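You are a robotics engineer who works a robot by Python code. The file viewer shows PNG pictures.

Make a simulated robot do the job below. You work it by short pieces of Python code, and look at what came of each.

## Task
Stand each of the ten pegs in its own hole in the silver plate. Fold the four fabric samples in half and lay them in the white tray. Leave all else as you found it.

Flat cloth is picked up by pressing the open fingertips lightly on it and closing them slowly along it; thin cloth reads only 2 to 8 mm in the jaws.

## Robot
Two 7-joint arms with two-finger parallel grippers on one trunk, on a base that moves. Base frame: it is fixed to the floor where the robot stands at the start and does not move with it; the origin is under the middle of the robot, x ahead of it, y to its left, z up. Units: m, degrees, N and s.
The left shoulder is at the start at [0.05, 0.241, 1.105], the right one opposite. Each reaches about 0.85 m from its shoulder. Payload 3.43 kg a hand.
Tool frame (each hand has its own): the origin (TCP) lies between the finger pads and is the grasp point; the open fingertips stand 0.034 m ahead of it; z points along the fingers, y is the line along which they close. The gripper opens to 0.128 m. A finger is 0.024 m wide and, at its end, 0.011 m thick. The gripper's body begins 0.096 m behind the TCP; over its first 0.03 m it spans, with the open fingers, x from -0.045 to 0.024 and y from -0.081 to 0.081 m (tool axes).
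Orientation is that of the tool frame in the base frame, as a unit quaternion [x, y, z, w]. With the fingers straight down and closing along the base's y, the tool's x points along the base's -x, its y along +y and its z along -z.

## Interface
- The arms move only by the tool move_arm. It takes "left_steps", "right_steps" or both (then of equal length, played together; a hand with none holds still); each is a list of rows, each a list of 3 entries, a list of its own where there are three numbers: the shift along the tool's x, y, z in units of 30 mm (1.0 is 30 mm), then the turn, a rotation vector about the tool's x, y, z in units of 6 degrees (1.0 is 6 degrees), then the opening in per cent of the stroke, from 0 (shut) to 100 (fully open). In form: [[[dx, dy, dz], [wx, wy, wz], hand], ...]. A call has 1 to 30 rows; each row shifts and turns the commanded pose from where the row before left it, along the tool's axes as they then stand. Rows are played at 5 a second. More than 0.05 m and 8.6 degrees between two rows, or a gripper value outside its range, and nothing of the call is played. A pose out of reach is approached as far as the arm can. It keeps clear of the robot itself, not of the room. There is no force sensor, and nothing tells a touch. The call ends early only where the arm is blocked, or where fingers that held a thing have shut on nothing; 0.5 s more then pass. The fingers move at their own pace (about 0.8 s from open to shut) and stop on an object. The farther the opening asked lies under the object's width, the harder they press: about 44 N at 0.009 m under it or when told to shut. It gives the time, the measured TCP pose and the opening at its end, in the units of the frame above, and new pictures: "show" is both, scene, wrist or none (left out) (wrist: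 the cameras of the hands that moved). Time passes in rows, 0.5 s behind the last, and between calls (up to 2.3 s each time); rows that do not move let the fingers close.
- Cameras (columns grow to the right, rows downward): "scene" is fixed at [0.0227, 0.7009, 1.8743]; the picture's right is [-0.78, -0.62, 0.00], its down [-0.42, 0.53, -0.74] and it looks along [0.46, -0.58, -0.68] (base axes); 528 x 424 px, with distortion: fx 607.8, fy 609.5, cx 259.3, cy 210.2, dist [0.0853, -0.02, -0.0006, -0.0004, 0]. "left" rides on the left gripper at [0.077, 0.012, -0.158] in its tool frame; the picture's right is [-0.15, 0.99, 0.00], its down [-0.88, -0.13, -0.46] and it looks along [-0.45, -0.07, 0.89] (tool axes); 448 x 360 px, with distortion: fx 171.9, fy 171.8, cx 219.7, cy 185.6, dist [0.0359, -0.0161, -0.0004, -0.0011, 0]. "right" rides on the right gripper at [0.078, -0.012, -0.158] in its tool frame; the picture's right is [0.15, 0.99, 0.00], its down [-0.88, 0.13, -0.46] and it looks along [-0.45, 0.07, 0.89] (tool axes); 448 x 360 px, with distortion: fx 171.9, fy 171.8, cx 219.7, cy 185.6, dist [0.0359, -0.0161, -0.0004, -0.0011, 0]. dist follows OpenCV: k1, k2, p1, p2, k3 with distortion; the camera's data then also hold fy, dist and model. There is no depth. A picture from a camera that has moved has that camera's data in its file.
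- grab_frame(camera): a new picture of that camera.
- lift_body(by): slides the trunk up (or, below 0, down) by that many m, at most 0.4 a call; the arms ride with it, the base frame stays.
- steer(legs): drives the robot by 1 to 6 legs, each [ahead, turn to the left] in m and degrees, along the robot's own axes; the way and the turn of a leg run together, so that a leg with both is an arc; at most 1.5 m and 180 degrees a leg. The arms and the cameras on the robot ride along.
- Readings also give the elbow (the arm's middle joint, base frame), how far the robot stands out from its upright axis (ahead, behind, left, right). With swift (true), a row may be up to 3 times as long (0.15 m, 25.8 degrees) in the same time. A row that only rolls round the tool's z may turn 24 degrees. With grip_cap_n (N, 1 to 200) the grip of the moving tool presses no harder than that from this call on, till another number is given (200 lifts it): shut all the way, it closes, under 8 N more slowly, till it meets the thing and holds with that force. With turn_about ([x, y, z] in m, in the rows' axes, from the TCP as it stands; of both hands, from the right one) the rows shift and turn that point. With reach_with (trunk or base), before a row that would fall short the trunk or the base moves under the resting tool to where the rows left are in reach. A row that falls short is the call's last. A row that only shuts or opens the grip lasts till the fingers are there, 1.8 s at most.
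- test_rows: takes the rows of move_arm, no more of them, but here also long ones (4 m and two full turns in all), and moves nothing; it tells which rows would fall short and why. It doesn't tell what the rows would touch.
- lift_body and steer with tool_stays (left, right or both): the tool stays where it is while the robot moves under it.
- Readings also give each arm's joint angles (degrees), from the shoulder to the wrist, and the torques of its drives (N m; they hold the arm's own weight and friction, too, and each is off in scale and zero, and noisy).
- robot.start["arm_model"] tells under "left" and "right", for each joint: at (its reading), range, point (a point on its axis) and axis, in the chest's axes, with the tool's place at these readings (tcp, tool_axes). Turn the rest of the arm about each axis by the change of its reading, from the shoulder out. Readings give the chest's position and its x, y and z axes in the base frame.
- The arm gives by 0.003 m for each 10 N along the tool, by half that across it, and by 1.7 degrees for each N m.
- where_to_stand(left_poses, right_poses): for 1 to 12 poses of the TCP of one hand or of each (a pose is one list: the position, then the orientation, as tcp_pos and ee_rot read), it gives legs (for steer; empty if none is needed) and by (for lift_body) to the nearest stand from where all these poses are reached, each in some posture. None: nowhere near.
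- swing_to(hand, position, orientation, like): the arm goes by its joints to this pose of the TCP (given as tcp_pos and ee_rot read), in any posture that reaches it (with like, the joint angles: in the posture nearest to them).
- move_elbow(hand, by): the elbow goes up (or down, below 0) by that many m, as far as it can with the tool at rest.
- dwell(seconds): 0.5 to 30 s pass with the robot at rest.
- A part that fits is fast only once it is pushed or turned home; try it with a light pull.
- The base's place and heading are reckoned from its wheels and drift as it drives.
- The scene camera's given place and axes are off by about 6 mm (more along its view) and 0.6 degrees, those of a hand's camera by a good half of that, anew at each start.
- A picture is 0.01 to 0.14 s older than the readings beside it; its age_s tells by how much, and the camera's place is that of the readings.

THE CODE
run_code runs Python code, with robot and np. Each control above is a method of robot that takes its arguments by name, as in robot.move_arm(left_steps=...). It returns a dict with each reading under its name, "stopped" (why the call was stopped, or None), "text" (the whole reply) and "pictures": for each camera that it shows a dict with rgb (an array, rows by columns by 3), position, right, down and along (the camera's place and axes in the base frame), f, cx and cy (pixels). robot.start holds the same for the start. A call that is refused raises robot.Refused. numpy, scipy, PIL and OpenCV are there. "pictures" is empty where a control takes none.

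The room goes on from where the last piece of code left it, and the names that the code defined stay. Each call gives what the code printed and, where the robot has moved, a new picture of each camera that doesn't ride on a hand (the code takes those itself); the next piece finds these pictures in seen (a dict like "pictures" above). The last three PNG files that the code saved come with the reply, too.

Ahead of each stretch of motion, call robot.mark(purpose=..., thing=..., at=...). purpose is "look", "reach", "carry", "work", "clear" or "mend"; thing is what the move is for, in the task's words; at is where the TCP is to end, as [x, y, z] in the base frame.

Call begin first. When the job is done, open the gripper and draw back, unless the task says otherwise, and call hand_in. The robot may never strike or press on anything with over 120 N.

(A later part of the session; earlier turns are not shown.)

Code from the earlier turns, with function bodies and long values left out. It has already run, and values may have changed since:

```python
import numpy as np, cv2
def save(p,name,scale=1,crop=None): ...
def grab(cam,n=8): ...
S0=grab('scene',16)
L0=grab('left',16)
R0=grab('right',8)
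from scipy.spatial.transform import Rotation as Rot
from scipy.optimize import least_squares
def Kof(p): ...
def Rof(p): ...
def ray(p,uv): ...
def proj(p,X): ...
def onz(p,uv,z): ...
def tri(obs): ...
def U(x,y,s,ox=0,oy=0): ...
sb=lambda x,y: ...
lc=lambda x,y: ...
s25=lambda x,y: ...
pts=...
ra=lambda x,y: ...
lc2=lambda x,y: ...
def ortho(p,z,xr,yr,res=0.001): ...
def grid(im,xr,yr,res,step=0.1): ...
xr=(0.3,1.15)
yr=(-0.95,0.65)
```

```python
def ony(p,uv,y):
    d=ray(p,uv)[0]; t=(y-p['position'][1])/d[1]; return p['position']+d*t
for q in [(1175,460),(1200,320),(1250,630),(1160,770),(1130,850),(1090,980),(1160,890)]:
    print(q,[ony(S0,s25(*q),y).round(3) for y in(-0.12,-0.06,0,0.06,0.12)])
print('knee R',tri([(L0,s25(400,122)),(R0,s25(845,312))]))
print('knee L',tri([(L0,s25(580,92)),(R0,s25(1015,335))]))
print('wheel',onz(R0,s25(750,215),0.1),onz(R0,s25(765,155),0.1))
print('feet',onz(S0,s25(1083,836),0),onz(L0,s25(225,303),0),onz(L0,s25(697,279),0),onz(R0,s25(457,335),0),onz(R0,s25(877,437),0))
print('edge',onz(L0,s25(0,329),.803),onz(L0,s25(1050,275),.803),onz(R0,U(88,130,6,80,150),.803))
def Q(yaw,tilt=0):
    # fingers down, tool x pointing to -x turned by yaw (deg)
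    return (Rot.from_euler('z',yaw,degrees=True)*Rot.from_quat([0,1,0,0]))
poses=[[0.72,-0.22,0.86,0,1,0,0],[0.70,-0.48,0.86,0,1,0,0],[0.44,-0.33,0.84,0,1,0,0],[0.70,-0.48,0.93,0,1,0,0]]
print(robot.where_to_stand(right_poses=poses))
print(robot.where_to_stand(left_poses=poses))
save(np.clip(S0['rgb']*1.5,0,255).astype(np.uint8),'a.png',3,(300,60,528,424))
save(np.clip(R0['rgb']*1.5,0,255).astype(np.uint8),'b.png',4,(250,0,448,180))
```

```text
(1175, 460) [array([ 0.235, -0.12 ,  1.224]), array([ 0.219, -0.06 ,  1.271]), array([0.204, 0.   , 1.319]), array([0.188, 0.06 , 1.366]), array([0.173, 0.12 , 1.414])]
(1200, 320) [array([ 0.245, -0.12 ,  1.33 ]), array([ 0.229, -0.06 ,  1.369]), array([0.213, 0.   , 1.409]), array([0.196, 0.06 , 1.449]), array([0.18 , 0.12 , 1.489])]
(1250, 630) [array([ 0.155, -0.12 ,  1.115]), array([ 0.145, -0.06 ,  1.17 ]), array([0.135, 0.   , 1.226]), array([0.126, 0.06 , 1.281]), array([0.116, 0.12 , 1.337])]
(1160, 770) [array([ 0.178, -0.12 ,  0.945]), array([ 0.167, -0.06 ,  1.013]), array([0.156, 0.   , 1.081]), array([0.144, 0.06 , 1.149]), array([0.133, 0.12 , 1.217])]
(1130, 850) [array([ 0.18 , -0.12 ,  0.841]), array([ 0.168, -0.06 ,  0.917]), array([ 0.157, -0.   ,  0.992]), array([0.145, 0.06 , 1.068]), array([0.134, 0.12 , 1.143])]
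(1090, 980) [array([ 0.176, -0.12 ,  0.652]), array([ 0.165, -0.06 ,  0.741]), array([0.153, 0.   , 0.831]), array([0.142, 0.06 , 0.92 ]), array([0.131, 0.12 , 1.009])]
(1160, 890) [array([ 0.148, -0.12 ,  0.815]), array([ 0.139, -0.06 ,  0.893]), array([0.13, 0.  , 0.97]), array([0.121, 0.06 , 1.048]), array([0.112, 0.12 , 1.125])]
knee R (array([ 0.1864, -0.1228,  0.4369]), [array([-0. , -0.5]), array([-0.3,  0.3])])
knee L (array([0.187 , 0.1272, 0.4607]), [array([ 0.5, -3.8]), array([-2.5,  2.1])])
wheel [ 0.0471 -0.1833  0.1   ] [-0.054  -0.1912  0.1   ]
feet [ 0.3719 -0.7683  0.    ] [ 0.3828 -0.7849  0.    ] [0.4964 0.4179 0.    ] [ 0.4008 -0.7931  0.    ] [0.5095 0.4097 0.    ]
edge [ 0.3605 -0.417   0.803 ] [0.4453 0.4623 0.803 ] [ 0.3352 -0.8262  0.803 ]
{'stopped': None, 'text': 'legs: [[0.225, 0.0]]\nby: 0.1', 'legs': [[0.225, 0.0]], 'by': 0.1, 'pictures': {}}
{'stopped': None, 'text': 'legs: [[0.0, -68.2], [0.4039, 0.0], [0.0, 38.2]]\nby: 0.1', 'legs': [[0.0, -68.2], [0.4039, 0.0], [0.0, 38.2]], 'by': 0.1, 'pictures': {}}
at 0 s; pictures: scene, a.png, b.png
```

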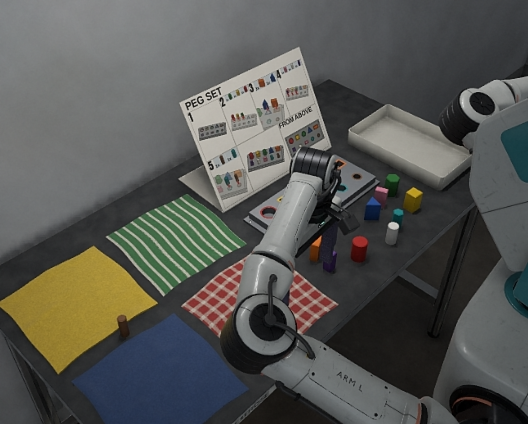

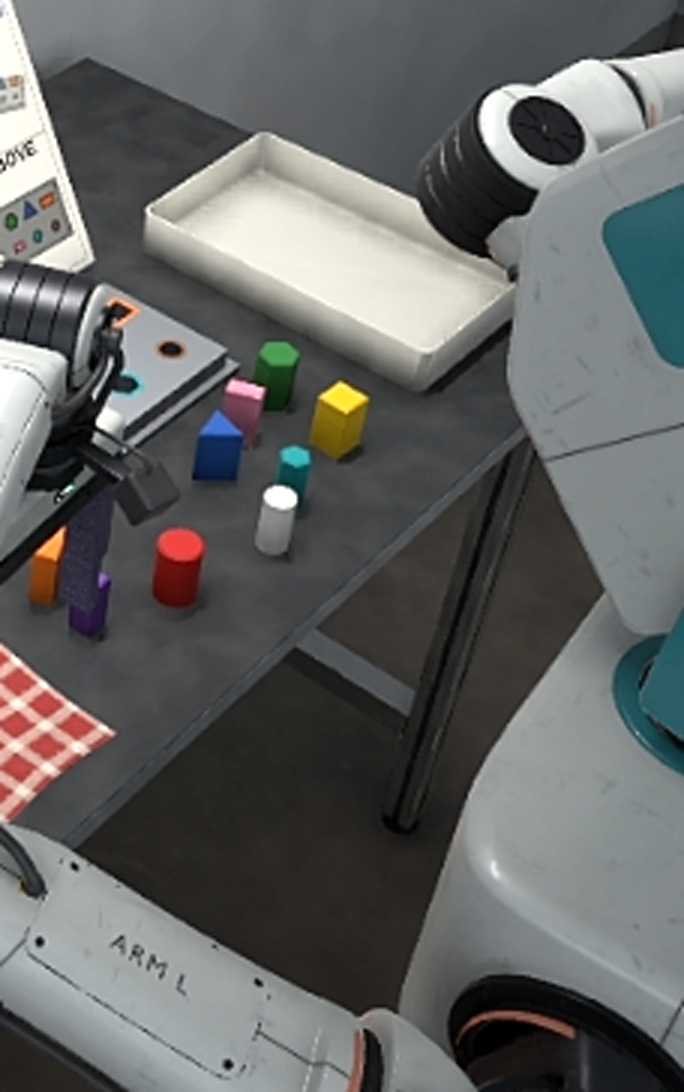

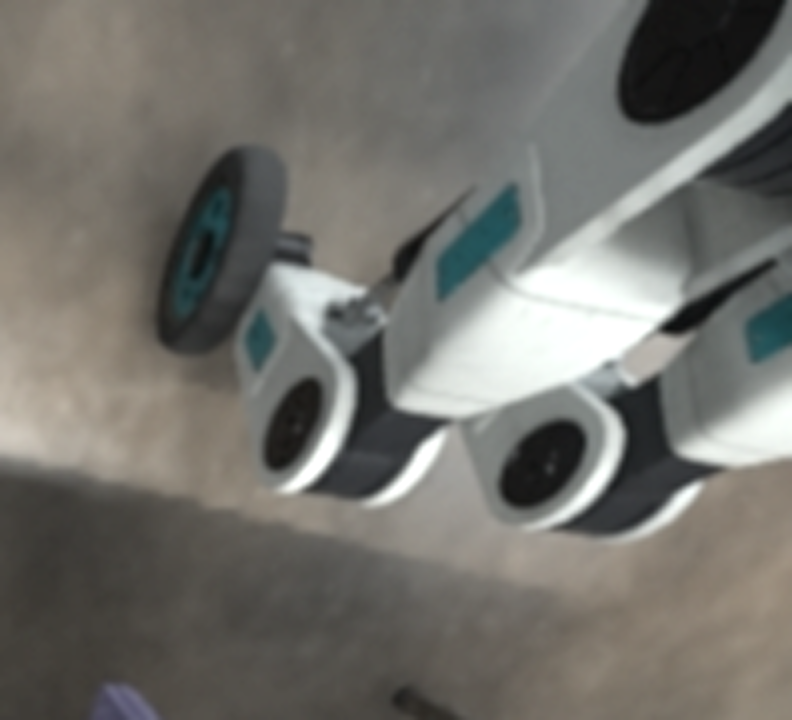

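```python
AM=robot.start['arm_model']
def fk(hand,q,full=False):
    m=AM[hand]; R=np.eye(3); t=np.zeros(3); pts=[];axs=[]
    for i in range(7):
        p=np.array(m['point'][i]); a=np.array(m['axis'][i]); a=a/np.linalg.norm(a)
        pts.append(R@p+t); axs.append(R@a)
        Ri=Rot.from_rotvec(a*np.radians(q[i]-m['at'][i])).as_matrix()
        t=R@(p-Ri@p)+t; R=R@Ri
    T=np.array(m['tool_axes']).T
    out=(R@np.array(m['tcp'])+t,R@T)
    return out+(np.array(pts),np.array(axs)) if full else out
def ik(hand,p,Rm,q0,w=0.002):
    rg=np.array(AM[hand]['range']); q0=np.clip(q0,rg[:,0]+3.1,rg[:,1]-3.1)
    def f(q):
        a,b=fk(hand,q); return np.r_[(a-p)*10,Rot.from_matrix(b@Rm.T).as_rotvec()*2,w*np.radians(q-q0)]
    s=least_squares(f,q0,bounds=(rg[:,0]+3,rg[:,1]-3),x_scale=50,max_nfev=60)
    return s.x,np.linalg.norm(s.fun[:3])/10,np.degrees(np.linalg.norm(s.fun[3:6])/2)
def tochest(p,Rm,base,h):
    Rb=Rot.from_euler('z',base[2],degrees=True).as_matrix()
    return Rb.T@(np.array(p)-np.array([base[0],base[1],h])),Rb.T@Rm
qR=np.array(AM['right']['at']);qL=np.array(AM['left']['at'])
print(fk('right',np.zeros(7),True))
for bx,h in [(0.15,1.105),(0.18,1.105),(0.15,1.18),(0.18,1.18)]:
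    print(bx,h)
    for p in [(0.72,-0.21,0.88),(0.69,-0.48,0.88),(0.69,-0.48,0.96),(0.43,-0.34,0.86),(0.43,-0.34,0.95),(0.49,-0.16,0.86),(0.45,-0.48,0.86)]:
        q,e,a=ik('right',*tochest(p,Q(-5).as_matrix(),(bx,0,0),h),qR); print('  ',p,q.round(0),round(e,4),round(a,1))
```

```text
(array([ 0.0499, -0.2412, -0.846 ]), array([[-1.    ,  0.0002,  0.0001],
       [ 0.0002,  1.    ,  0.0001],
       [ 0.    ,  0.0001, -1.    ]]), array([[ 0.05  , -0.1768,  0.    ],
       [ 0.05  , -0.2412,  0.    ],
       [ 0.05  , -0.2412, -0.093 ],
       [ 0.0699, -0.2412, -0.31  ],
       [ 0.05  , -0.2411, -0.406 ],
       [ 0.05  , -0.2411, -0.61  ],
       [ 0.05  , -0.2411, -0.665 ]]), array([[ 0.    , -1.    ,  0.    ],
       [-1.    ,  0.    ,  0.    ],
       [-0.    , -0.    , -1.    ],
       [-0.    , -1.    , -0.0001],
       [-0.    ,  0.0001, -1.    ],
       [-0.0001, -1.    , -0.0001],
       [ 0.0001,  0.0001, -1.    ]]))
0.15 1.105
   (0.72, -0.21, 0.88) [115. -20. 144.  61.  46.  72. 165.] 0.0136 4.6
   (0.69, -0.48, 0.88) [ 97.  -4. 101.  61.  78.  84. 129.] 0.0 0.0
   (0.69, -0.48, 0.96) [104.  -3.  96.  58.  75.  93. 130.] 0.0 0.0
   (0.43, -0.34, 0.86) [141. -20. 143. 139.  70.  39.  99.] 0.0 0.0
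   (0.43, -0.34, 0.95) [162. -20. 143. 137.  38.  47. 124.] 0.0 0.0
   (0.49, -0.16, 0.86) [133. -20. 144. 128.  76.  66. 103.] 0.0817 25.0
   (0.45, -0.48, 0.86) [103. -13. 103. 119.  83.  75.  81.] 0.0 0.0
0.18 1.105
   (0.72, -0.21, 0.88) [117. -20. 144.  67.  48.  73. 160.] 0.0234 7.8
   (0.69, -0.48, 0.88) [ 99.  -7. 101.  71.  79.  83. 122.] 0.0 0.0
   (0.69, -0.48, 0.96) [105.  -7.  96.  69.  75.  92. 123.] 0.0 0.0
   (0.43, -0.34, 0.86) [144. -14. 144. 141.  62.  34. 101.] 0.0076 2.6
   (0.43, -0.34, 0.95) [167. -17. 143. 141.  32.  44. 126.] 0.0018 0.6
   (0.49, -0.16, 0.86) [137. -20. 144. 139.  81.  63.  92.] 0.0806 24.6
   (0.45, -0.48, 0.86) [104. -11. 103. 123.  84.  74.  75.] 0.0 0.0
0.15 1.18
   (0.72, -0.21, 0.88) [107. -20. 144.  60.  49.  65. 164.] 0.0123 4.2
   (0.69, -0.48, 0.88) [ 91.  -2. 105.  60.  81.  77. 129.] 0.0 0.0
   (0.69, -0.48, 0.96) [ 98.  -4. 101.  61.  78.  85. 129.] 0.0 0.0
   (0.43, -0.34, 0.86) [122. -20. 143. 136.  96.  41.  81.] 0.0 0.0
   (0.43, -0.34, 0.95) [145. -20. 143. 139.  64.  40. 103.] 0.0 0.0
   (0.49, -0.16, 0.86) [117. -20. 144. 122.  87.  66.  97.] 0.0813 25.1
   (0.45, -0.48, 0.86) [ 97. -10. 112. 116.  93.  68.  79.] 0.0 0.0
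0.18 1.18
   (0.72, -0.21, 0.88) [108. -20. 144.  66.  52.  66. 159.] 0.022 7.4
   (0.69, -0.48, 0.88) [ 92.  -6. 106.  70.  82.  76. 122.] 0.0 0.0
   (0.69, -0.48, 0.96) [ 99.  -7. 101.  71.  78.  84. 122.] 0.0 0.0
   (0.43, -0.34, 0.86) [121. -20. 142. 141. 101.  43.  73.] 0.0014 0.4
   (0.43, -0.34, 0.95) [149. -14. 144. 141.  55.  35. 107.] 0.0076 2.6
   (0.49, -0.16, 0.86) [118. -20. 144. 132.  93.  65.  85.] 0.0819 24.8
   (0.45, -0.48, 0.86) [ 97.  -8. 113. 121.  95.  68.  72.] 0.0 0.0
at 0 s; pictures: none, as the robot has not moved
```

```python
print(fk('left',np.zeros(7),True)[3])
import time
RG=np.array(AM['right']['range'])
def margin(q): return np.minimum(q-RG[:,0],RG[:,1]-q).min()
def ikc(hand,p,Rm,q0,w=0.01):
    # IK which prefers mid-range joints
    rg=RG; mid=rg.mean(1); hw=(rg[:,1]-rg[:,0])/2; q0=np.clip(q0,rg[:,0]+1.1,rg[:,1]-1.1)
    def f(q):
        a,b=fk(hand,q); return np.r_[(a-p)*10,Rot.from_matrix(b@Rm.T).as_rotvec()*2,w*((q-mid)/hw)**3]
    s=least_squares(f,q0,bounds=(rg[:,0]+1,rg[:,1]-1),x_scale=50,max_nfev=80)
    return s.x,np.linalg.norm(s.fun[:3])/10,np.degrees(np.linalg.norm(s.fun[3:6])/2)
qRo=np.array([80,40,-80,90,-70,80,-100.])
t=time.time()
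for bx,h in [(0.17,1.105),(0.17,1.2)]:
    print(bx,h)
    for p in [(0.72,-0.21,0.88),(0.69,-0.48,0.88),(0.69,-0.48,0.96),(0.43,-0.34,0.86),(0.43,-0.34,0.95),(0.49,-0.16,0.86),(0.45,-0.48,0.86),(0.40,-0.57,0.98)]:
        pc,Rc=tochest(p,Q(-5).as_matrix(),(bx,0,0),h)
        q,e,a=ikc('right',pc,Rc,qRo); print('  ',p,q.round(0),round(e,4),round(a,1),fk('right',q,True)[2][3].round(2))
print(time.time()-t)
```

```text
[[ 0.     -1.      0.    ]
 [ 1.      0.      0.    ]
 [ 0.      0.0001  1.    ]
 [-0.0001 -1.      0.    ]
 [-0.     -0.      1.    ]
 [-0.0001 -1.     -0.    ]
 [-0.0001 -0.0001  1.    ]]
0.17 1.105
   (0.72, -0.21, 0.88) [  98.   34. -100.   77.  -82.   85. -132.] 0.0 0.0 [ 0.32 -0.4   0.03]
   (0.69, -0.48, 0.88) [  95.   60.  -96.   68.  -87.   90. -167.] 0.0 0.0 [ 0.22 -0.5   0.01]
   (0.69, -0.48, 0.96) [ 107.   58. -101.   65.  -84.   97. -168.] 0.0 0.0 [ 0.22 -0.49  0.05]
   (0.43, -0.34, 0.86) [   7.  108.  -17.  143.  -86.   70. -127.] 0.0 0.0 [ 0.06 -0.54  0.09]
   (0.43, -0.34, 0.95) [  20.  113.   -9.  140.  -67.   82. -132.] 0.0 0.0 [ 0.03 -0.53  0.12]
   (0.49, -0.16, 0.86) [  99.   47. -102.  133.  -89.   82.  -90.] 0.0 0.0 [ 0.27 -0.45  0.03]
   (0.45, -0.48, 0.86) [  40.  111.  -53.  122.  -82.   72. -160.] 0.0 0.0 [-0.   -0.54  0.08]
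   (0.4, -0.57, 0.98) [  99.  110.  -75.  111.  -86.  114. -171.] 0.0099 4.1 [-0.04 -0.54 -0.01]
0.17 1.2
   (0.72, -0.21, 0.88) [  85.   33.  -98.   75.  -91.   79. -133.] 0.0 0.0 [ 0.32 -0.39 -0.02]
   (0.69, -0.48, 0.88) [  80.   59.  -91.   66.  -91.   80. -168.] 0.0 0.0 [ 0.22 -0.5  -0.03]
   (0.69, -0.48, 0.96) [  93.   60.  -95.   68.  -88.   88. -167.] 0.0 0.0 [ 0.22 -0.5   0.01]
   (0.43, -0.34, 0.86) [  19.   90.  -45.  138. -110.   73. -124.] 0.0 0.0 [ 0.07 -0.55 -0.01]
   (0.43, -0.34, 0.95) [   9.  105.  -19.  143.  -88.   72. -126.] 0.0 0.0 [ 0.06 -0.54  0.08]
   (0.49, -0.16, 0.86) [  80.   46. -102.  129. -108.   79.  -90.] 0.0 0.0 [ 0.28 -0.45 -0.04]
   (0.45, -0.48, 0.86) [  15.  106.  -48.  118.  -91.   54. -155.] 0.0 0.0 [ 0.04 -0.54  0.07]
   (0.4, -0.57, 0.98) [  84.  115.  -83.  115.  -90.   91. -171.] 0.0093 4.9 [-0.06 -0.53  0.02]
0.9868528842926025
at 0 s; pictures: none, as the robot has not moved
```

```python
ST=dict(robot.start); LOG=[]
def upd(r):
    for k,v in r.items():
        if k not in('pictures','text'): ST[k]=v
    LOG.append({k:v for k,v in r.items() if k not in('pictures','text')})
    if r.get('stopped'): print('STOPPED:',r['stopped'])
    return r
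def pose(h): return np.array(ST[h+'_tcp_pos'],float),Rot.from_quat(ST[h+'_ee_rot'])
def yawof(R):
    x=R.as_matrix()[:,0]; return np.degrees(np.arctan2(-x[1],-x[0]))
def tiltof(R):
    z=R.as_matrix()[:,2]; return np.degrees(z[:2])
def show(*hs):
    for h in hs:
        p,R=pose(h); print(h,p,'yaw %.2f'%yawof(R),'tilt',tiltof(R).round(2),'w',ST[h+'_width'],'q',ST[h+'_joint angles'],'tq',ST[h+'_joint torques'])
    print('t',ST['t'],'base',ST['robot x, y, heading'],'chest',ST['chest position'],'out',ST['stands out'])
def prof(u,a=0.3):
    u=np.clip(u,0,1); v=1/(1-a)
    return np.where(u<a,v*u*u/(2*a),np.where(u>1-a,1-v*(1-u)**2/(2*a),v*(u-a/2)))
def plan(p0,R0_,o0,segs):
    """segs: dicts p (target), R (target Rot) or dyaw, o (opening %), n rows, lap (rows overlapped with previous seg)"""
    items=[];p=np.array(p0,float);R=R0_;o=o0;end=0
    for s in segs:
        dp=np.array(s['p'],float)-p if 'p' in s else np.zeros(3)
        if 'dyaw' in s: rv=np.array([0,0,np.radians(s['dyaw'])])
        elif 'R' in s: rv=(s['R']*R.inv()).as_rotvec()
        else: rv=np.zeros(3)
        do=s.get('o',o)-o
        a=s.get('a',0.3)
        n=s.get('n') or max(2,int(np.ceil(max(np.linalg.norm(dp)/s.get('v',0.044),np.degrees(np.linalg.norm(rv))/8.2)/(1-a))))
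        st=max(0,end-s.get('lap',0)); end=max(end,st+n)
        items.append((st,n,dp,rv,do,a)); p=p+dp;R=Rot.from_rotvec(rv)*R;o+=do
    out=[]
    for k in range(1,end+1):
        p=np.array(p0,float);R=R0_;o=o0
        for st,n,dp,rv,do,a in items:
            s=float(prof((k-st)/n,a)); p=p+dp*s;R=Rot.from_rotvec(rv*s)*R;o+=do*s
        out.append((p,R,o))
    return out
def torows(p0,R0_,path):
    rows=[];p=p0;R=R0_
    for p1,R1,o in path:
        d=R.inv().apply(p1-p); w=np.degrees((R.inv()*R1).as_rotvec())
        assert np.linalg.norm(d)<0.0499 and np.linalg.norm(w)<8.59,(len(rows),d,w)
        rows.append([[round(float(x),5) for x in d/0.03],[round(float(x),5) for x in w/6],round(float(np.clip(o,0,100)),2)]); p,R=p1,R1
    return rows
OPEN={'left':100.,'right':100.}
CMD={h:pose(h) for h in('left','right')}
def resync(*hs):
    for h in hs: CMD[h]=pose(h)
def mkrows(left=None,right=None):
    paths={}
    for h,s in(('left',left),('right',right)):
        if s is not None: paths[h]=s if isinstance(s[0],tuple) else plan(*CMD[h],OPEN[h],s)
    n=max(len(v) for v in paths.values())
    for h in paths: paths[h]=paths[h]+[paths[h][-1]]*(n-len(paths[h]))
    return paths,{h+'_steps':torows(*CMD[h],paths[h]) for h in paths}
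def test(left=None,right=None):
    paths,rows=mkrows(left,right); n=len(list(paths.values())[0])
    r=robot.test_rows(**{k:v[:30] for k,v in rows.items()}); print(n,'rows;',r['text']); return r
def go(left=None,right=None,**kw):
    paths,rows=mkrows(left,right); n=len(list(paths.values())[0])
    for i in range(0,n,30):
        r=upd(robot.move_arm(**{k:v[i:i+30] for k,v in rows.items()},show='none',**kw))
        j=min(i+30,n)-1
        bad=False
        for h in paths:
            CMD[h]=paths[h][j][:2]; OPEN[h]=paths[h][j][2]
            p,R=pose(h); e=(p-CMD[h][0])*1000; ea=np.degrees((R*CMD[h][1].inv()).as_rotvec())
            print(h,n,'rows; err mm',e.round(1),'deg',ea.round(2),'w',ST[h+'_width'])
            if np.linalg.norm(e)>8: bad=True
        if r['stopped'] or bad: print(r['text']); break
    return r
seg=[dict(p=[0.40,0.36,1.03])]
test(left=seg)
robot.mark(purpose='clear',thing='left arm out of the way of the pegs and plate',at=[0.40,0.36,1.03])
r=go(left=seg); print(r['text'])
```

```text
11 rows; every row is in reach
left 11 rows; err mm [0.2 0.6 0.1] deg [-0.23  0.11  0.  ] w 0.1279
t: 2.6
left_tcp_pos: [0.4002, 0.3606, 1.0301]
left_ee_rot: [-0.001, 1.0, -0.001, -0.001]
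left_width: 0.1279
left_joint angles: [112.2, 68.5, -87.1, 104.9, -75.3, 110.5, -140.7]
left_joint torques: [8.67, -2.91, 5.4, -1.02, -0.06, 0.02, -0.03]
left_elbow: [0.172, 0.522, 1.156]
right_tcp_pos: [0.2341, -0.5752, 0.9849]
right_ee_rot: [-0.001, 1.0, -0.001, 0.0]
right_width: 0.1279
right_joint angles: [115.1, 5.3, 85.2, 106.2, 65.4, 85.2, 68.4]
right_joint torques: [9.13, -3.8, -6.09, -2.33, 0.01, 0.01, -0.02]
right_elbow: [0.327, -0.29, 1.237]
left joints allow a turn about the tool's z of: [30.0, -310.0]
trunk travel left (down, up): [-0.276, 0.125]
robot x, y, heading: [0.002, 0.0021, -0.1]
stands out: [0.45, 0.28, 0.58, 0.66]
chest position: [0.0, 0.0001, 1.1056]
chest axes: [[1.0, 0.0, 0.0001], [0.0, 1.0, -0.0001], [-0.0001, 0.0001, 1.0]]
at 3 s; pictures: scene
```

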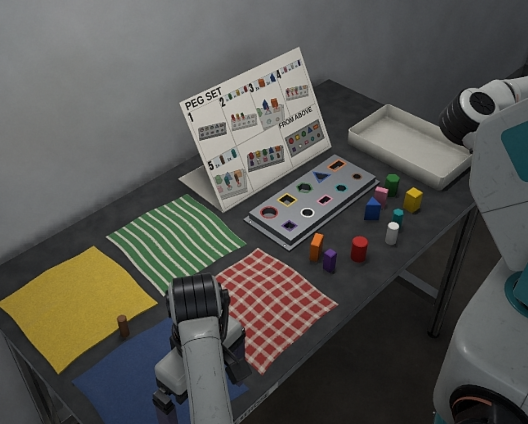

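```python
S1=grab('scene',16); L1=grab('left',16)
save(S1,'a.png',7,(240,145,430,280))
save(L1,'b.png',2.5)
xr=(0.38,0.8);yr=(-0.6,-0.1)
save(np.hstack([grid(ortho(S1,0.828,xr,yr,0.0007),xr,yr,0.0007),grid(ortho(S1,0.853,xr,yr,0.0007),xr,yr,0.0007)]),'c.png')
print({k:v for k,v in L1.items() if k!='rgb'})
```

```text
{'position': array([0.3238, 0.3715, 1.1885]), 'right': array([ 0.1447,  0.9895, -0.0012]), 'down': array([ 0.8809, -0.1282,  0.4555]), 'along': array([ 0.4505, -0.067 , -0.8903]), 'f': 171.9, 'cx': 219.7, 'cy': 185.6, 'fy': 171.8, 'dist': array([ 0.0359, -0.0161, -0.0004, -0.0011,  0.    ]), 'model': 'radial', 'age_s': 0.038, 'std': np.float64(3.3932293072859214)}
at 3 s; pictures: a.png, b.png, c.png
```

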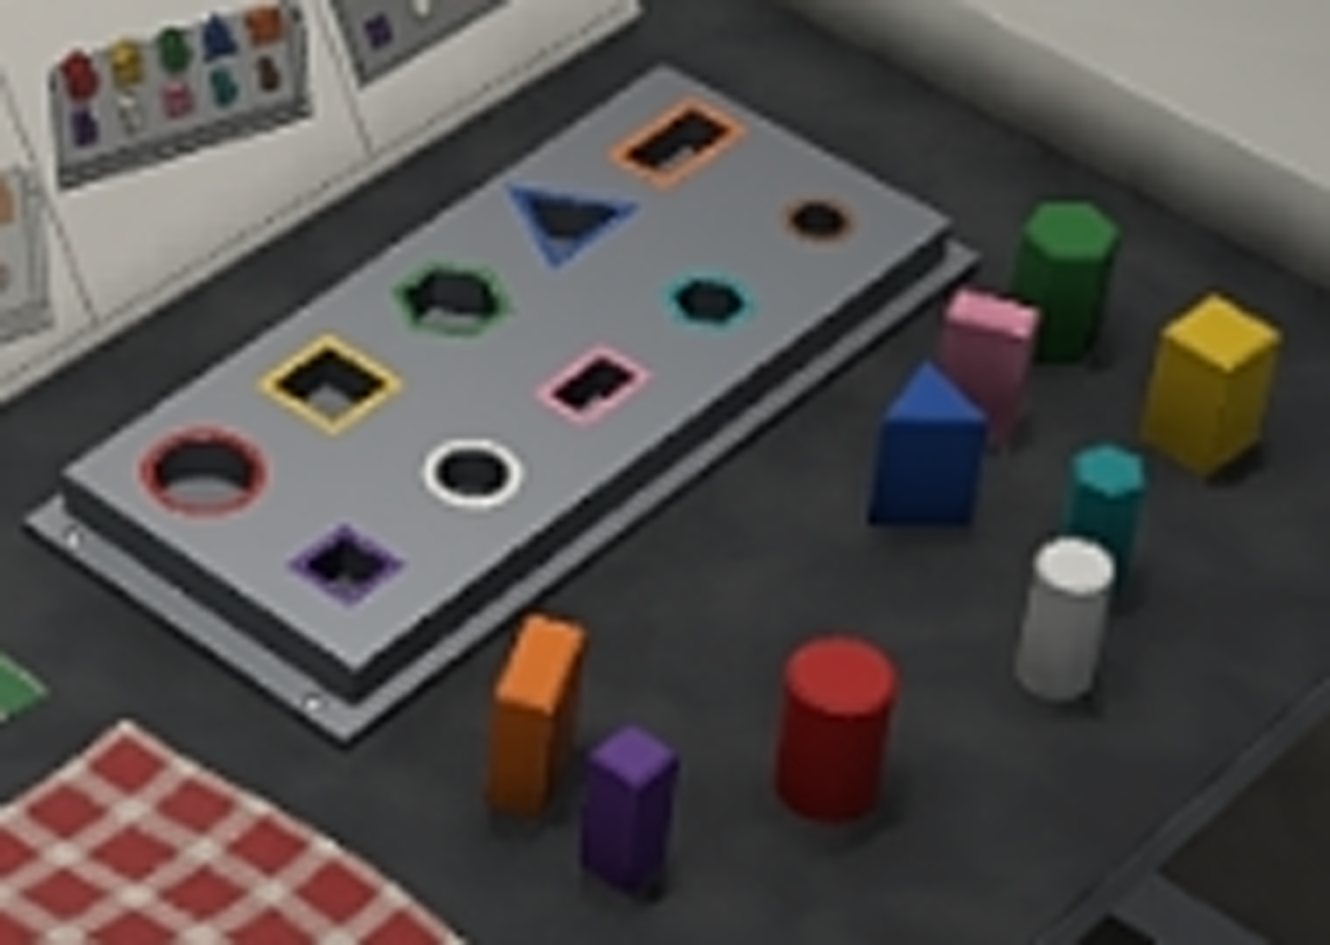

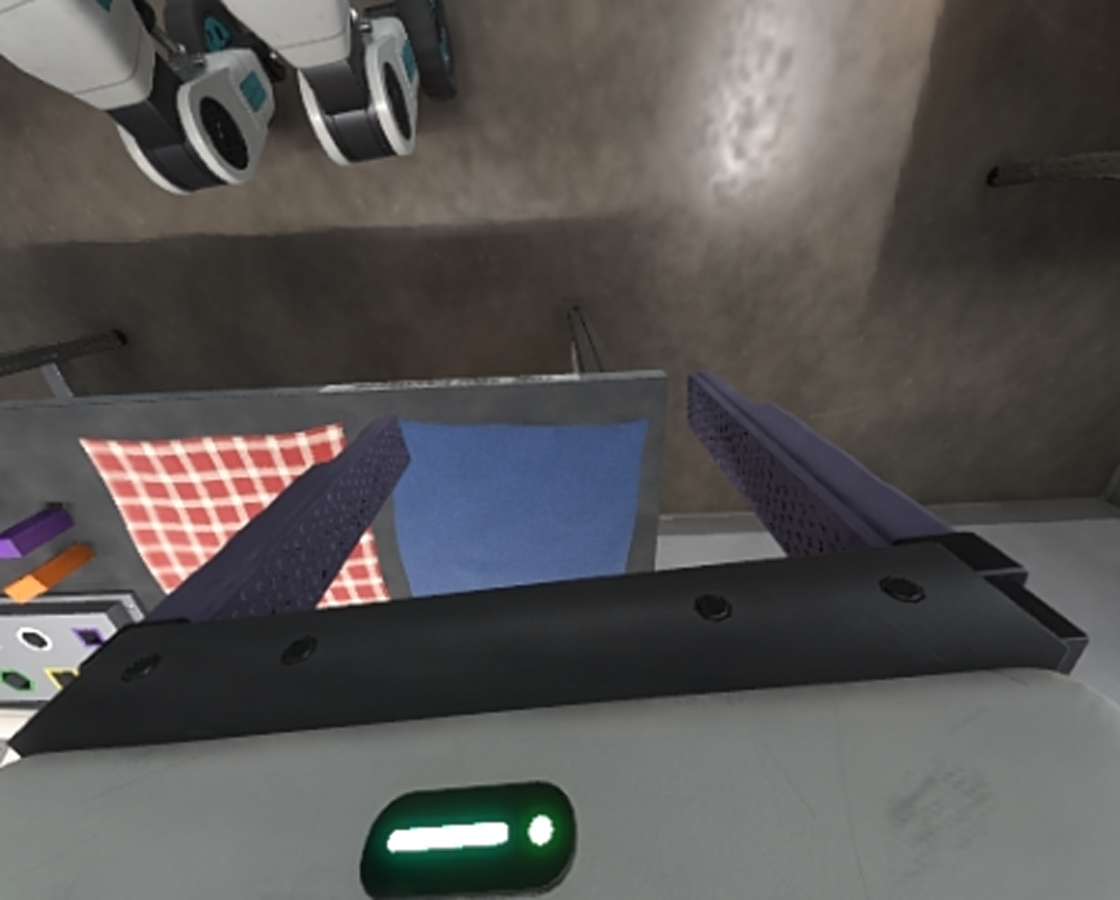

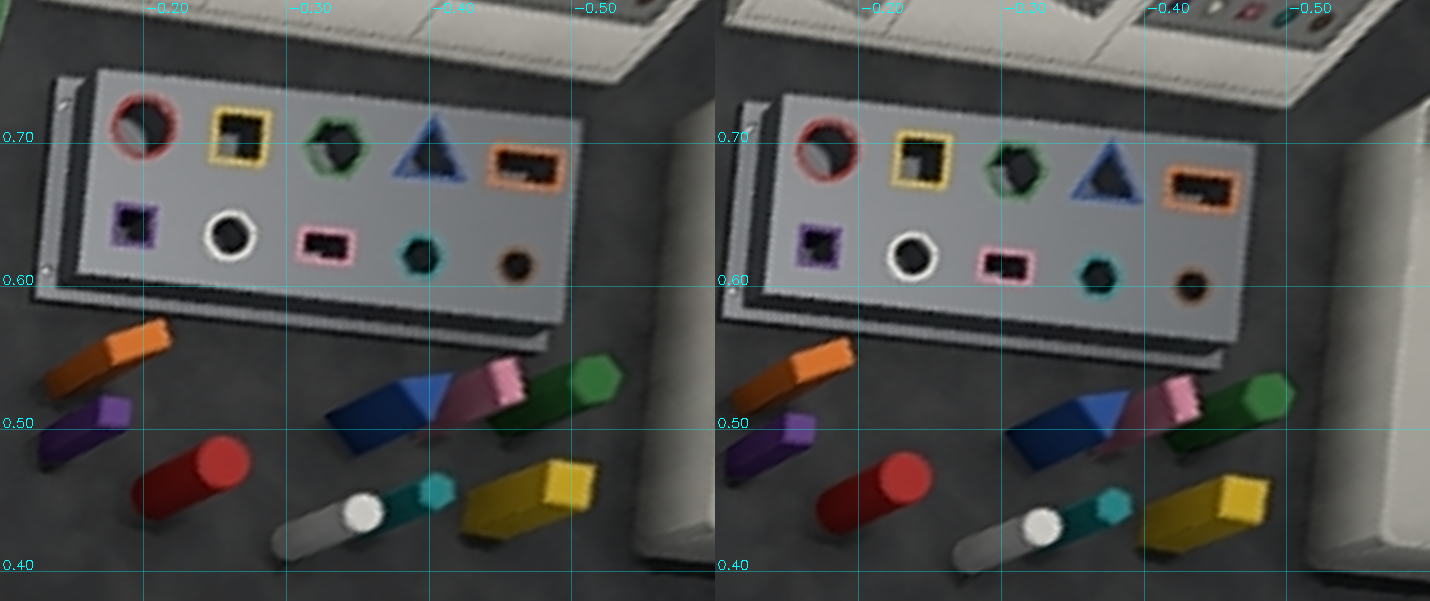

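```python
tp=np.array([0.38,-0.31,0.99]); Rt=Q(-5)
q,e,a=ikc('right',*tochest(tp,Rt.as_matrix(),(0,0,0),1.105),qRo); print(q,e,a)
robot.mark(purpose='reach',thing='red peg',at=[0.46,-0.22,0.87])
try:
    r=upd(robot.swing_to(hand='right',position=tp.tolist(),orientation=Rt.as_quat().tolist(),like=q.round(1).tolist())); print(r['text'])
    resync('right')
    R1=grab('right',16); save(R1,'a.png',2.5)
except robot.Refused as ex: print('refused',ex)
```

```text
[ 117.7984   67.37    -99.0124  115.7531  -73.0992  100.3737 -125.9185] 2.0345360546903885e-06 0.0006408761683303065
refused it found no way there; nothing moved
at 3 s; pictures: scene
```

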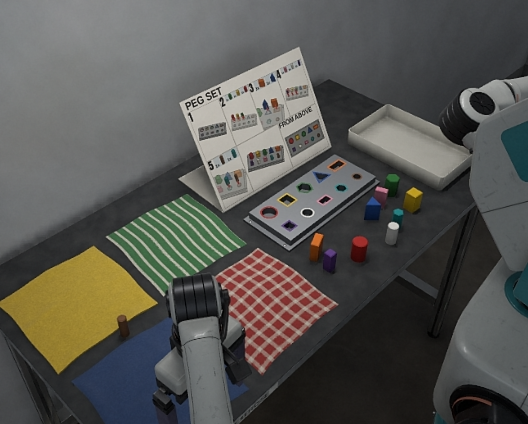

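```python
test(right=[dict(p=[0.38,-0.31,0.99],R=Q(-5))])
test(right=[dict(p=[0.55,-0.5,0.96],R=Q(-5)),dict(p=[0.38,-0.20,0.97],lap=2)])
test(right=[dict(p=[0.6,-0.4,0.96],R=Q(-5)),dict(p=[0.38,-0.20,0.97],lap=2)])
q0=np.array(ST['right_joint angles'])
for tp in ([0.38,-0.31,0.99],[0.55,-0.35,0.97],[0.6,-0.35,0.97],[0.55,-0.5,0.97],[0.45,-0.62,0.97]):
    q,e,a=ikc('right',*tochest(tp,Q(-5).as_matrix(),(0,0,0),1.105),qRo); print(tp,q.round(0),round(e,4))
    for s in np.linspace(0,1,7):
        p,Rm=fk('right',q0+(q-q0)*s); print('    ',(p+[0,0,1.105]).round(2),Rm[:,2].round(2))
```

```text
10 rows; right hand would fall short: row 9, 10 (row 9: the arm would meet the robot's body; short by 0.019 m and 0.0 degrees; another posture of the arm reaches the last pose; with reach_with the robot looks for a place from which the rows are in reach)
21 rows; right hand would fall short: row 16, 17, 18, 19, 20, 21 (row 16: the arm would meet the robot's body; short by 0.018 m and 0.0 degrees; another posture of the arm reaches the last pose; with reach_with the robot looks for a place from which the rows are in reach)
22 rows; right hand would fall short: row 17, 18, 19, 20, 21, 22 (row 17: the arm would meet the robot's body; short by 0.027 m and 0.0 degrees; another posture of the arm reaches the last pose; with reach_with the robot looks for a place from which the rows are in reach)
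[0.38, -0.31, 0.99] [ 118.   67.  -99.  116.  -73.  100. -126.] 0.0
     [ 0.23 -0.58  0.98] [ 0. -0. -1.]
     [ 0.02 -0.56  1.12] [-0.4  -0.04 -0.92]
     [-0.08 -0.4   1.25] [-0.6   0.23 -0.76]
     [-0.02 -0.21  1.3 ] [-0.47  0.56 -0.69]
     [ 0.16 -0.12  1.27] [-0.14  0.64 -0.76]
     [ 0.33 -0.17  1.15] [ 0.08  0.4  -0.91]
     [ 0.38 -0.31  0.99] [ 0.  0. -1.]
[0.55, -0.35, 0.97] [ 108.   46. -102.   70.  -78.   95. -152.] 0.0
     [ 0.23 -0.58  0.98] [ 0. -0. -1.]
     [ 0.06 -0.59  1.16] [-0.49 -0.16 -0.86]
     [-0.03 -0.44  1.35] [-0.85  0.06 -0.53]
     [ 0.05 -0.22  1.45] [-0.79  0.53 -0.31]
     [ 0.27 -0.07  1.38] [-0.36  0.83 -0.42]
     [ 0.49 -0.12  1.18] [ 0.03  0.63 -0.78]
     [ 0.55 -0.35  0.97] [ 0. -0. -1.]
[0.6, -0.35, 0.97] [ 105.   35. -101.   50.  -79.   96. -161.] 0.0
     [ 0.23 -0.58  0.98] [ 0. -0. -1.]
     [ 0.08 -0.6   1.18] [-0.52 -0.21 -0.83]
     [ 0.   -0.46  1.39] [-0.9  -0.03 -0.42]
     [ 0.1  -0.23  1.49] [-0.87  0.47 -0.13]
     [ 0.33 -0.06  1.41] [-0.43  0.86 -0.26]
     [ 0.54 -0.1   1.18] [-0.    0.69 -0.72]
     [ 0.6  -0.35  0.97] [ 0. -0. -1.]
[0.55, -0.5, 0.97] [ 103.   54.  -92.   56.  -90.   99. -171.] 0.0069
     [ 0.23 -0.58  0.98] [ 0. -0. -1.]
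     [ 0.06 -0.59  1.16] [-0.54 -0.12 -0.84]
     [-0.02 -0.46  1.36] [-0.88  0.15 -0.44]
     [ 0.1  -0.25  1.48] [-0.73  0.67 -0.14]
     [ 0.35 -0.14  1.41] [-0.18  0.95 -0.27]
     [ 0.55 -0.24  1.19] [ 0.22  0.65 -0.72]
     [ 0.55 -0.49  0.97] [ 0.03 -0.02 -1.  ]
[0.45, -0.62, 0.97] [ 123.   75. -115.   72.  -90.   96. -171.] 0.022
     [ 0.23 -0.58  0.98] [ 0. -0. -1.]
     [ 0.02 -0.58  1.16] [-0.49 -0.09 -0.86]
     [-0.08 -0.41  1.34] [-0.78  0.28 -0.56]
     [ 0.05 -0.21  1.44] [-0.51  0.79 -0.34]
     [ 0.32 -0.17  1.39] [ 0.1   0.89 -0.44]
     [ 0.51 -0.34  1.19] [ 0.41  0.46 -0.79]
     [ 0.44 -0.6   0.97] [ 0.05 -0.11 -0.99]
at 3 s; pictures: scene
```

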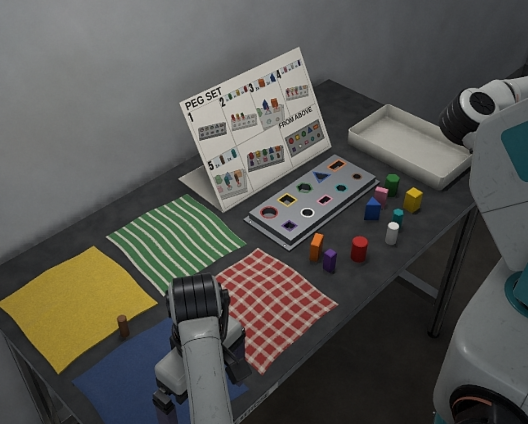

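```python
for A,yA,B,yB in (([0.56,-0.50,0.97],-5,[0.58,-0.36,0.97],-5),([0.52,-0.55,0.97],-20,[0.52,-0.50,0.97],-20),([0.54,-0.52,0.97],-5,[0.50,-0.33,0.99],-5),([0.54,-0.52,0.97],-5,[0.38,-0.31,0.99],-5)):
    qa,e,a=ik('right',*tochest(A,Q(yA).as_matrix(),(0,0,0),1.105),q0)
    qb,e2,a=ikc('right',*tochest(B,Q(yB).as_matrix(),(0,0,0),1.105),qRo); print(A,qa.round(0),round(e,4),B,qb.round(0),round(e2,4))
    for s in np.linspace(0,1,7):
        p,Rm=fk('right',qa+(qb-qa)*s); print('    ',(p+[0,0,1.105]).round(2),Rm[:,2].round(2))
test(right=[dict(p=[0.56,-0.50,0.97],R=Q(-5))])
print(tri([(S1,s25(558,530)),(L1,s25(0,740))]))
# card corners
for q in [(558,530),(828,370)]: print(onz(S0,s25(*q),0.803))
```

```text
[0.56, -0.5, 0.97] [104.   5.  96.  44.  75.  95. 136.] 0.0 [0.58, -0.36, 0.97] [ 106.   41. -102.   58.  -79.   96. -158.] 0.0
     [ 0.56 -0.5   0.97] [ 0. -0. -1.]
     [ 0.38 -0.67  1.17] [-0.5  -0.57 -0.65]
     [ 0.23 -0.59  1.42] [-0.93 -0.37  0.03]
     [ 0.25 -0.34  1.54] [-0.86  0.38  0.34]
     [ 0.4  -0.14  1.44] [-0.38  0.93 -0.01]
     [ 0.55 -0.15  1.19] [ 0.03  0.74 -0.67]
     [ 0.58 -0.36  0.97] [ 0. -0. -1.]
[0.52, -0.55, 0.97] [104.   9.  95.  49.  75.  94. 142.] 0.0 [0.52, -0.5, 0.97] [ 109.   58. -102.   61.  -83.   98. -157.] 0.0
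     [ 0.52 -0.55  0.97] [ 0. -0. -1.]
     [ 0.3  -0.7   1.17] [-0.58 -0.47 -0.67]
     [ 0.15 -0.6   1.42] [-0.98 -0.17 -0.04]
     [ 0.2  -0.37  1.53] [-0.78  0.57  0.26]
     [ 0.4  -0.22  1.43] [-0.16  0.98 -0.06]
     [ 0.55 -0.28  1.19] [ 0.22  0.7  -0.68]
     [ 0.52 -0.5   0.97] [ 0. -0. -1.]
[0.54, -0.52, 0.97] [104.   5.  96.  48.  75.  94. 131.] 0.0 [0.5, -0.33, 0.99] [ 114.   52. -103.   86.  -76.   97. -142.] 0.0
     [ 0.54 -0.52  0.97] [ 0. -0. -1.]
     [ 0.31 -0.69  1.17] [-0.53 -0.47 -0.7 ]
     [ 0.13 -0.58  1.41] [-0.96 -0.2  -0.18]
     [ 0.13 -0.32  1.51] [-0.87  0.49  0.01]
     [ 0.29 -0.14  1.42] [-0.37  0.88 -0.29]
     [ 0.46 -0.15  1.2 ] [ 0.03  0.64 -0.77]
     [ 0.5  -0.33  0.99] [ 0. -0. -1.]
[0.54, -0.52, 0.97] [104.   5.  96.  48.  75.  94. 131.] 0.0 [0.38, -0.31, 0.99] [ 118.   67.  -99.  116.  -73.  100. -126.] 0.0
     [ 0.54 -0.52  0.97] [ 0. -0. -1.]
     [ 0.27 -0.69  1.16] [-0.54 -0.38 -0.76]
     [ 0.05 -0.57  1.36] [-0.93 -0.03 -0.37]
     [ 0.04 -0.32  1.44] [-0.76  0.58 -0.28]
     [ 0.2  -0.16  1.36] [-0.26  0.8  -0.53]
     [ 0.35 -0.18  1.18] [ 0.06  0.5  -0.87]
     [ 0.38 -0.31  0.99] [ 0.  0. -1.]
11 rows; every row is in reach
(array([0.5673, 0.0549, 1.0641]), [array([24.6, 12.2]), array([20. , 32.2])])
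[ 0.8217 -0.1487  0.803 ]
[ 0.7558 -0.5541  0.803 ]
at 3 s; pictures: scene
```

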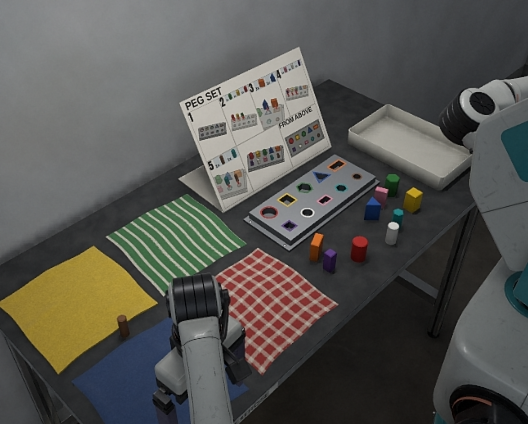

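```python
def fkv(hand,Qs):
    m=AM[hand]; N=len(Qs); R=np.tile(np.eye(3),(N,1,1)); t=np.zeros((N,3)); pts=[]
    for i in range(7):
        p=np.array(m['point'][i]); a=np.array(m['axis'][i]); a=a/np.linalg.norm(a)
        pts.append(R@p+t)
        Ri=Rot.from_rotvec(np.radians(Qs[:,i]-m['at'][i])[:,None]*a).as_matrix()
        t=np.einsum('nij,nj->ni',R,p-Ri@p)+t; R=R@Ri
    return R@np.array(m['tcp'])+t,R@np.array(m['tool_axes']).T,np.stack(pts,1)
def segcost(qa,qb,h=1.105):
    Qs=qa+(qb-qa)*np.linspace(0,1,25)[:,None]; P,Rm,pts=fkv('right',Qs); P=P+[0,0,h]; pts=pts+[0,0,h]
    L=np.linalg.norm(np.diff(P,axis=0),axis=1).sum()
    d=P[-1]-P[0]; s=np.clip((P-P[0])@d/(d@d+1e-9),0,1); dev=np.linalg.norm(P-P[0]-s[:,None]*d,axis=1).max()
    sink=min(P[0,2],P[-1,2])-P[:,2].min()
    B=np.concatenate([P+0.03*Rm[:,:,2],P-0.11*Rm[:,:,2],pts[:,5],pts[:,3],(pts[:,5]+pts[:,3])/2])
    dt=np.hypot(np.maximum(0.33-B[:,0],0),np.maximum(B[:,2]-0.86,0)).min()      # table
    dc=np.hypot(np.maximum(0.76-B[:,0],0),np.maximum(B[:,2]-1.12,0)).min()       # card
    db=np.hypot(np.maximum(np.abs(B[:,0]+0.04)-0.2,0),np.maximum(np.abs(B[:,1])-0.19,0)).min()
    return L,dev,sink,dt,dc,db
from scipy.optimize import minimize
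q0=np.array(ST['right_joint angles']); tp=[0.38,-0.31,0.99]
qn,_,_=ikc('right',*tochest(tp,Q(-5).as_matrix(),(0,0,0),1.105),qRo)
qf=qn.copy(); qf[4]+=180; qf[5]*=-1; qf[6]+=180
for name,qt in(('normal',qn),('flip',qf)):
    print(name,qt.round(0),np.round(segcost(q0,qt),2))
    def cost(qv):
        c=0
        for a,b in((q0,qv),(qv,qt)):
            L,dev,sink,dt,dc,db=segcost(a,b)
            c+=L+np.abs(b-a).max()/300+30*(max(dev-0.17,0)+max(sink-0.03,0)+max(0.09-dt,0)+max(0.1-dc,0)+max(0.09-db,0))
        return c
    best=[]
    rng=np.random.default_rng(0)
    for k in range(5):
        s=minimize(cost,np.clip((q0+qt)/2+rng.normal(0,25,7),RG[:,0]+5,RG[:,1]-5),method='Powell',bounds=list(zip(RG[:,0]+5,RG[:,1]-5)),options=dict(maxfev=1200,xtol=0.5))
        best.append((s.fun,s.x))
    best.sort(key=lambda x:x[0])
    for c,qv in best[:2]:
        p,Rm=fk('right',qv); print('  ',round(c,2),qv.round(0),(p+[0,0,1.105]).round(2),Rm[:,2].round(2),np.round(segcost(q0,qv),2),np.round(segcost(qv,qt),2))
    globals()['best_'+name]=best
```

```text
normal [ 118.   67.  -99.  116.  -73.  100. -126.] [1.35 0.51 0.   0.1  0.38 0.  ]
   1.86 [ 37.  75.  -4.  10.  38. 110. -27.] [ 0.23 -0.76  1.23] [0.17 0.31 0.93] [0.48 0.12 0.   0.13 0.39 0.19] [0.69 0.17 0.   0.1  0.33 0.24]
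   2.03 [111.  85.  -6.  79.  17. 110. -33.] [-0.07 -0.41  1.36] [-0.31  0.92 -0.25] [0.67 0.17 0.   0.13 0.45 0.19] [0.71 0.17 0.   0.1  0.38 0.09]
flip [ 118.   67.  -99.  116.  107. -100.   54.] [2.18 0.76 0.   0.1  0.28 0.  ]
   3.8 [ 80. 124.   1.  42. 111. -91. 148.] [ 0.   -0.76  1.39] [ 0.94 -0.31  0.1 ] [1.14 0.19 0.   0.13 0.45 0.19] [0.85 0.18 0.   0.1  0.32 0.25]
   3.97 [ -44.   72.   79.   91.   -7. -109.  109.] [ 0.11 -0.84  1.14] [-0.5  -0.82 -0.28] [0.87 0.17 0.02 0.12 0.42 0.19] [0.82 0.2  0.02 0.09 0.26 0.25]
at 3 s; pictures: none, as the robot has not moved
```

```python
def cost1(qv):
    L,dev,sink,dt,dc,db=segcost(q0,qv); p,Rm=fk('right',qv)
    qq=qv
    return L*0.3+10*(max(dev-0.18,0)+max(sink-0.03,0)+max(0.09-dt,0)+max(0.1-dc,0)+max(0.09-db,0))+3*np.linalg.norm(Rm[:,2]-[0,0,-1])**2+max(qv[4]+50,0)*0.05
res=[]
for k in range(6):
    s=minimize(cost1,np.array([20,90,-20,100,-80,70,-100])+rng.normal(0,15,7),method='Nelder-Mead',bounds=list(zip(RG[:,0]+5,RG[:,1]-5)),options=dict(maxfev=1500))
    p,Rm=fk('right',s.x); print(round(s.fun,2),s.x.round(0),(p+[0,0,1.105]).round(2),Rm[:,2].round(2),np.round(segcost(q0,s.x),2))
qv=best_normal[0][1]
for a,b in((q0,qv),(qv,qn)):
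    for s in np.linspace(0,1,6):
        p,Rm,pts,_=fk('right',a+(b-a)*s,True); print((p+[0,0,1.105]).round(2),Rm[:,2].round(2),'wrist',(pts[5]+[0,0,1.105]).round(2),'elbow',(pts[3]+[0,0,1.105]).round(2))
```

```text
1.14 [ -7. 134. -20.   7. -55. 110. 167.] [ 0.16 -0.77  1.29] [ 0.09 -0.33 -0.94] [1.23 0.22 0.   0.13 0.43 0.19]
1.8 [ 44. 142. -23.  92. -50. 110. -92.] [ 0.17 -0.55  1.2 ] [ 0.1  -0.05 -0.99] [1.2  0.32 0.   0.13 0.44 0.09]
0.79 [   1.  121.   71.    7. -159.  110. -167.] [ 0.06 -0.82  1.22] [ 0.04 -0.3  -0.95] [1.08 0.2  0.01 0.13 0.43 0.19]
1.12 [ -8. 134. -24.   7. -50. 110.  71.] [ 0.16 -0.76  1.29] [ 0.09 -0.32 -0.94] [1.23 0.22 0.   0.13 0.42 0.19]
1.94 [ 75. 142. -31. 139. -50. 110. 167.] [ 0.1  -0.42  1.06] [ 0.01 -0.12 -0.99] [1.06 0.27 0.   0.13 0.45 0.02]
1.13 [  -7.  135.  -25.    8.  -50.  110. -167.] [ 0.16 -0.76  1.3 ] [ 0.09 -0.34 -0.94] [1.24 0.22 0.   0.13 0.43 0.19]
[ 0.23 -0.58  0.98] [ 0. -0. -1.] wrist [ 0.23 -0.58  1.22] elbow [ 0.33 -0.29  1.24]
[ 0.15 -0.67  1.06] [-0.45 -0.17 -0.88] wrist [ 0.26 -0.63  1.26] elbow [ 0.33 -0.36  1.16]
[ 0.11 -0.72  1.16] [-0.87 -0.21 -0.44] wrist [ 0.32 -0.67  1.27] elbow [ 0.3  -0.42  1.09]
[ 0.14 -0.73  1.25] [-0.97 -0.09  0.23] wrist [ 0.37 -0.71  1.19] elbow [ 0.24 -0.48  1.05]
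[ 0.2  -0.74  1.26] [-0.57  0.13  0.81] wrist [ 0.33 -0.77  1.07] elbow [ 0.18 -0.52  1.03]
[ 0.23 -0.76  1.23] [0.17 0.31 0.93] wrist [ 0.19 -0.83  1.01] elbow [ 0.11 -0.54  1.05]
[ 0.23 -0.76  1.23] [0.17 0.31 0.93] wrist [ 0.19 -0.83  1.01] elbow [ 0.11 -0.54  1.05]
[ 0.37 -0.61  1.25] [0.24 0.71 0.66] wrist [ 0.31 -0.78  1.09] elbow [ 0.14 -0.54  1.06]
[ 0.43 -0.44  1.21] [0.09 0.98 0.18] wrist [ 0.41 -0.68  1.17] elbow [ 0.16 -0.53  1.08]
[ 0.42 -0.33  1.13] [-0.1   0.91 -0.4 ] wrist [ 0.45 -0.54  1.22] elbow [ 0.17 -0.53  1.11]
[ 0.4  -0.29  1.04] [-0.16  0.51 -0.84] wrist [ 0.43 -0.41  1.24] elbow [ 0.18 -0.52  1.13]
[ 0.38 -0.31  0.99] [ 0.  0. -1.] wrist [ 0.38 -0.31  1.23] elbow [ 0.17 -0.52  1.17]
at 3 s; pictures: none, as the robot has not moved
```

```python
p,Rm=fk('right',qv)
robot.mark(purpose='reach',thing='red peg (bring the elbow round to reach the pegs)',at=[0.38,-0.31,0.99])
try:
    r=upd(robot.swing_to(hand='right',position=(p+[0,0,1.105]).tolist(),orientation=Rot.from_matrix(Rm).as_quat().tolist(),like=qv.round(1).tolist())); show('right')
    r=upd(robot.swing_to(hand='right',position=tp,orientation=Q(-5).as_quat().tolist(),like=qn.round(1).tolist())); print(r['text'])
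    resync('right')
    R1=grab('right',16); save(R1,'a.png',2.5); ST1=dict(ST)
except robot.Refused as ex: print('refused',ex)
```

```text
refused it found no way there; nothing moved
at 3 s; pictures: scene
```

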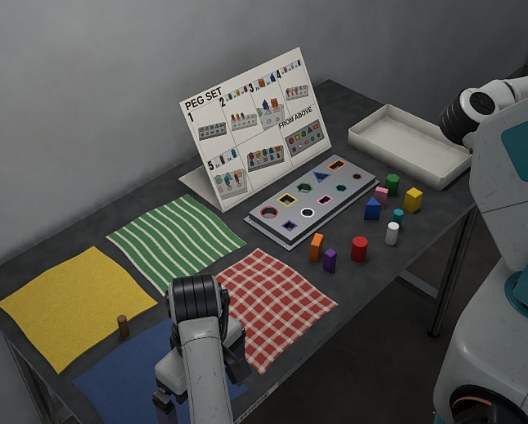

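```python
lo=RG[:,0]+15; hi=RG[:,1]-15; lo[3]=30; hi[5]=95
def cost(qv):
    c=0
    for a,b in((q0,qv),(qv,qn)):
        L,dev,sink,dt,dc,db=segcost(a,b)
        c+=L+np.abs(b-a).max()/300+30*(max(dev-0.16,0)+max(sink-0.02,0)+max(0.09-dt,0)+max(0.1-dc,0)+max(0.15-db,0))
    return c
best=[]
for k in range(4):
    s=minimize(cost,np.clip(qv+rng.normal(0,15,7),lo,hi),method='Nelder-Mead',bounds=list(zip(lo,hi)),options=dict(maxfev=1200))
    best.append((s.fun,s.x))
best.sort(key=lambda x:x[0])
for c,qq in best[:3]:
    p,Rm=fk('right',qq); print('  ',round(c,2),qq.round(0),(p+[0,0,1.105]).round(2),Rm[:,2].round(2),np.round(segcost(q0,qq),2),np.round(segcost(qq,qn),2))
qv2=best[0][1]
def jrows(hand,qs,n,h=1.105):
    path=[]
    for a,b in zip(qs[:-1],qs[1:]):
        for s in np.linspace(0,1,n+1)[1:]:
            p,Rm=fk(hand,a+(b-a)*s); path.append((p+[0,0,h],Rot.from_matrix(Rm),100))
    return path
def rawrows(p,R,path):
    rows=[]
    for p1,R1,o in path:
        rows.append([(R.inv().apply(p1-p)/.03).tolist(),(np.degrees((R.inv()*R1).as_rotvec())/6).tolist(),float(o)]); p,R=p1,R1
    return rows
print(robot.test_rows(right_steps=rawrows(*CMD['right'],jrows('right',[q0,qv2,qn],15)))['text'])
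print(robot.test_rows(right_steps=rawrows(*CMD['right'],jrows('right',[q0,qv,qn],15)))['text'])
```

```text
2.06 [ 0. 71.  8. 30. 57. 95.  4.] [ 0.27 -0.79  1.16] [0.3  0.04 0.95] [0.5  0.16 0.   0.11 0.4  0.19] [0.74 0.16 0.   0.1  0.3  0.21]
   2.07 [  6.  72.   0.  30.  62.  95. -35.] [ 0.28 -0.79  1.17] [0.27 0.03 0.96] [0.51 0.16 0.   0.11 0.39 0.19] [0.74 0.16 0.   0.1  0.3  0.21]
   2.08 [ 19.  79. -11.  30.  69.  95. -28.] [ 0.27 -0.78  1.25] [0.14 0.09 0.99] [0.54 0.16 0.   0.13 0.39 0.19] [0.75 0.16 0.   0.1  0.31 0.21]
every row is in reach
every row is in reach
at 3 s; pictures: scene
```

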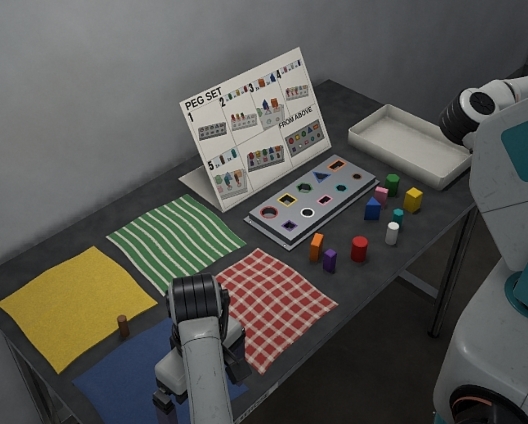

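```python
p,Rm=fk('right',qv2)
try:
    r=upd(robot.swing_to(hand='right',position=(p+[0,0,1.105]).tolist(),orientation=Rot.from_matrix(Rm).as_quat().tolist(),like=qv2.round(1).tolist())); show('right'); resync('right')
    r=upd(robot.swing_to(hand='right',position=tp,orientation=Q(-5).as_quat().tolist(),like=qn.round(1).tolist())); print(r['text'])
    resync('right')
    R1=grab('right',16); save(R1,'a.png',2.5); ST1=dict(ST)
except robot.Refused as ex: print('refused',ex)
```

```text
refused it found no way there; nothing moved
at 3 s; pictures: scene
```

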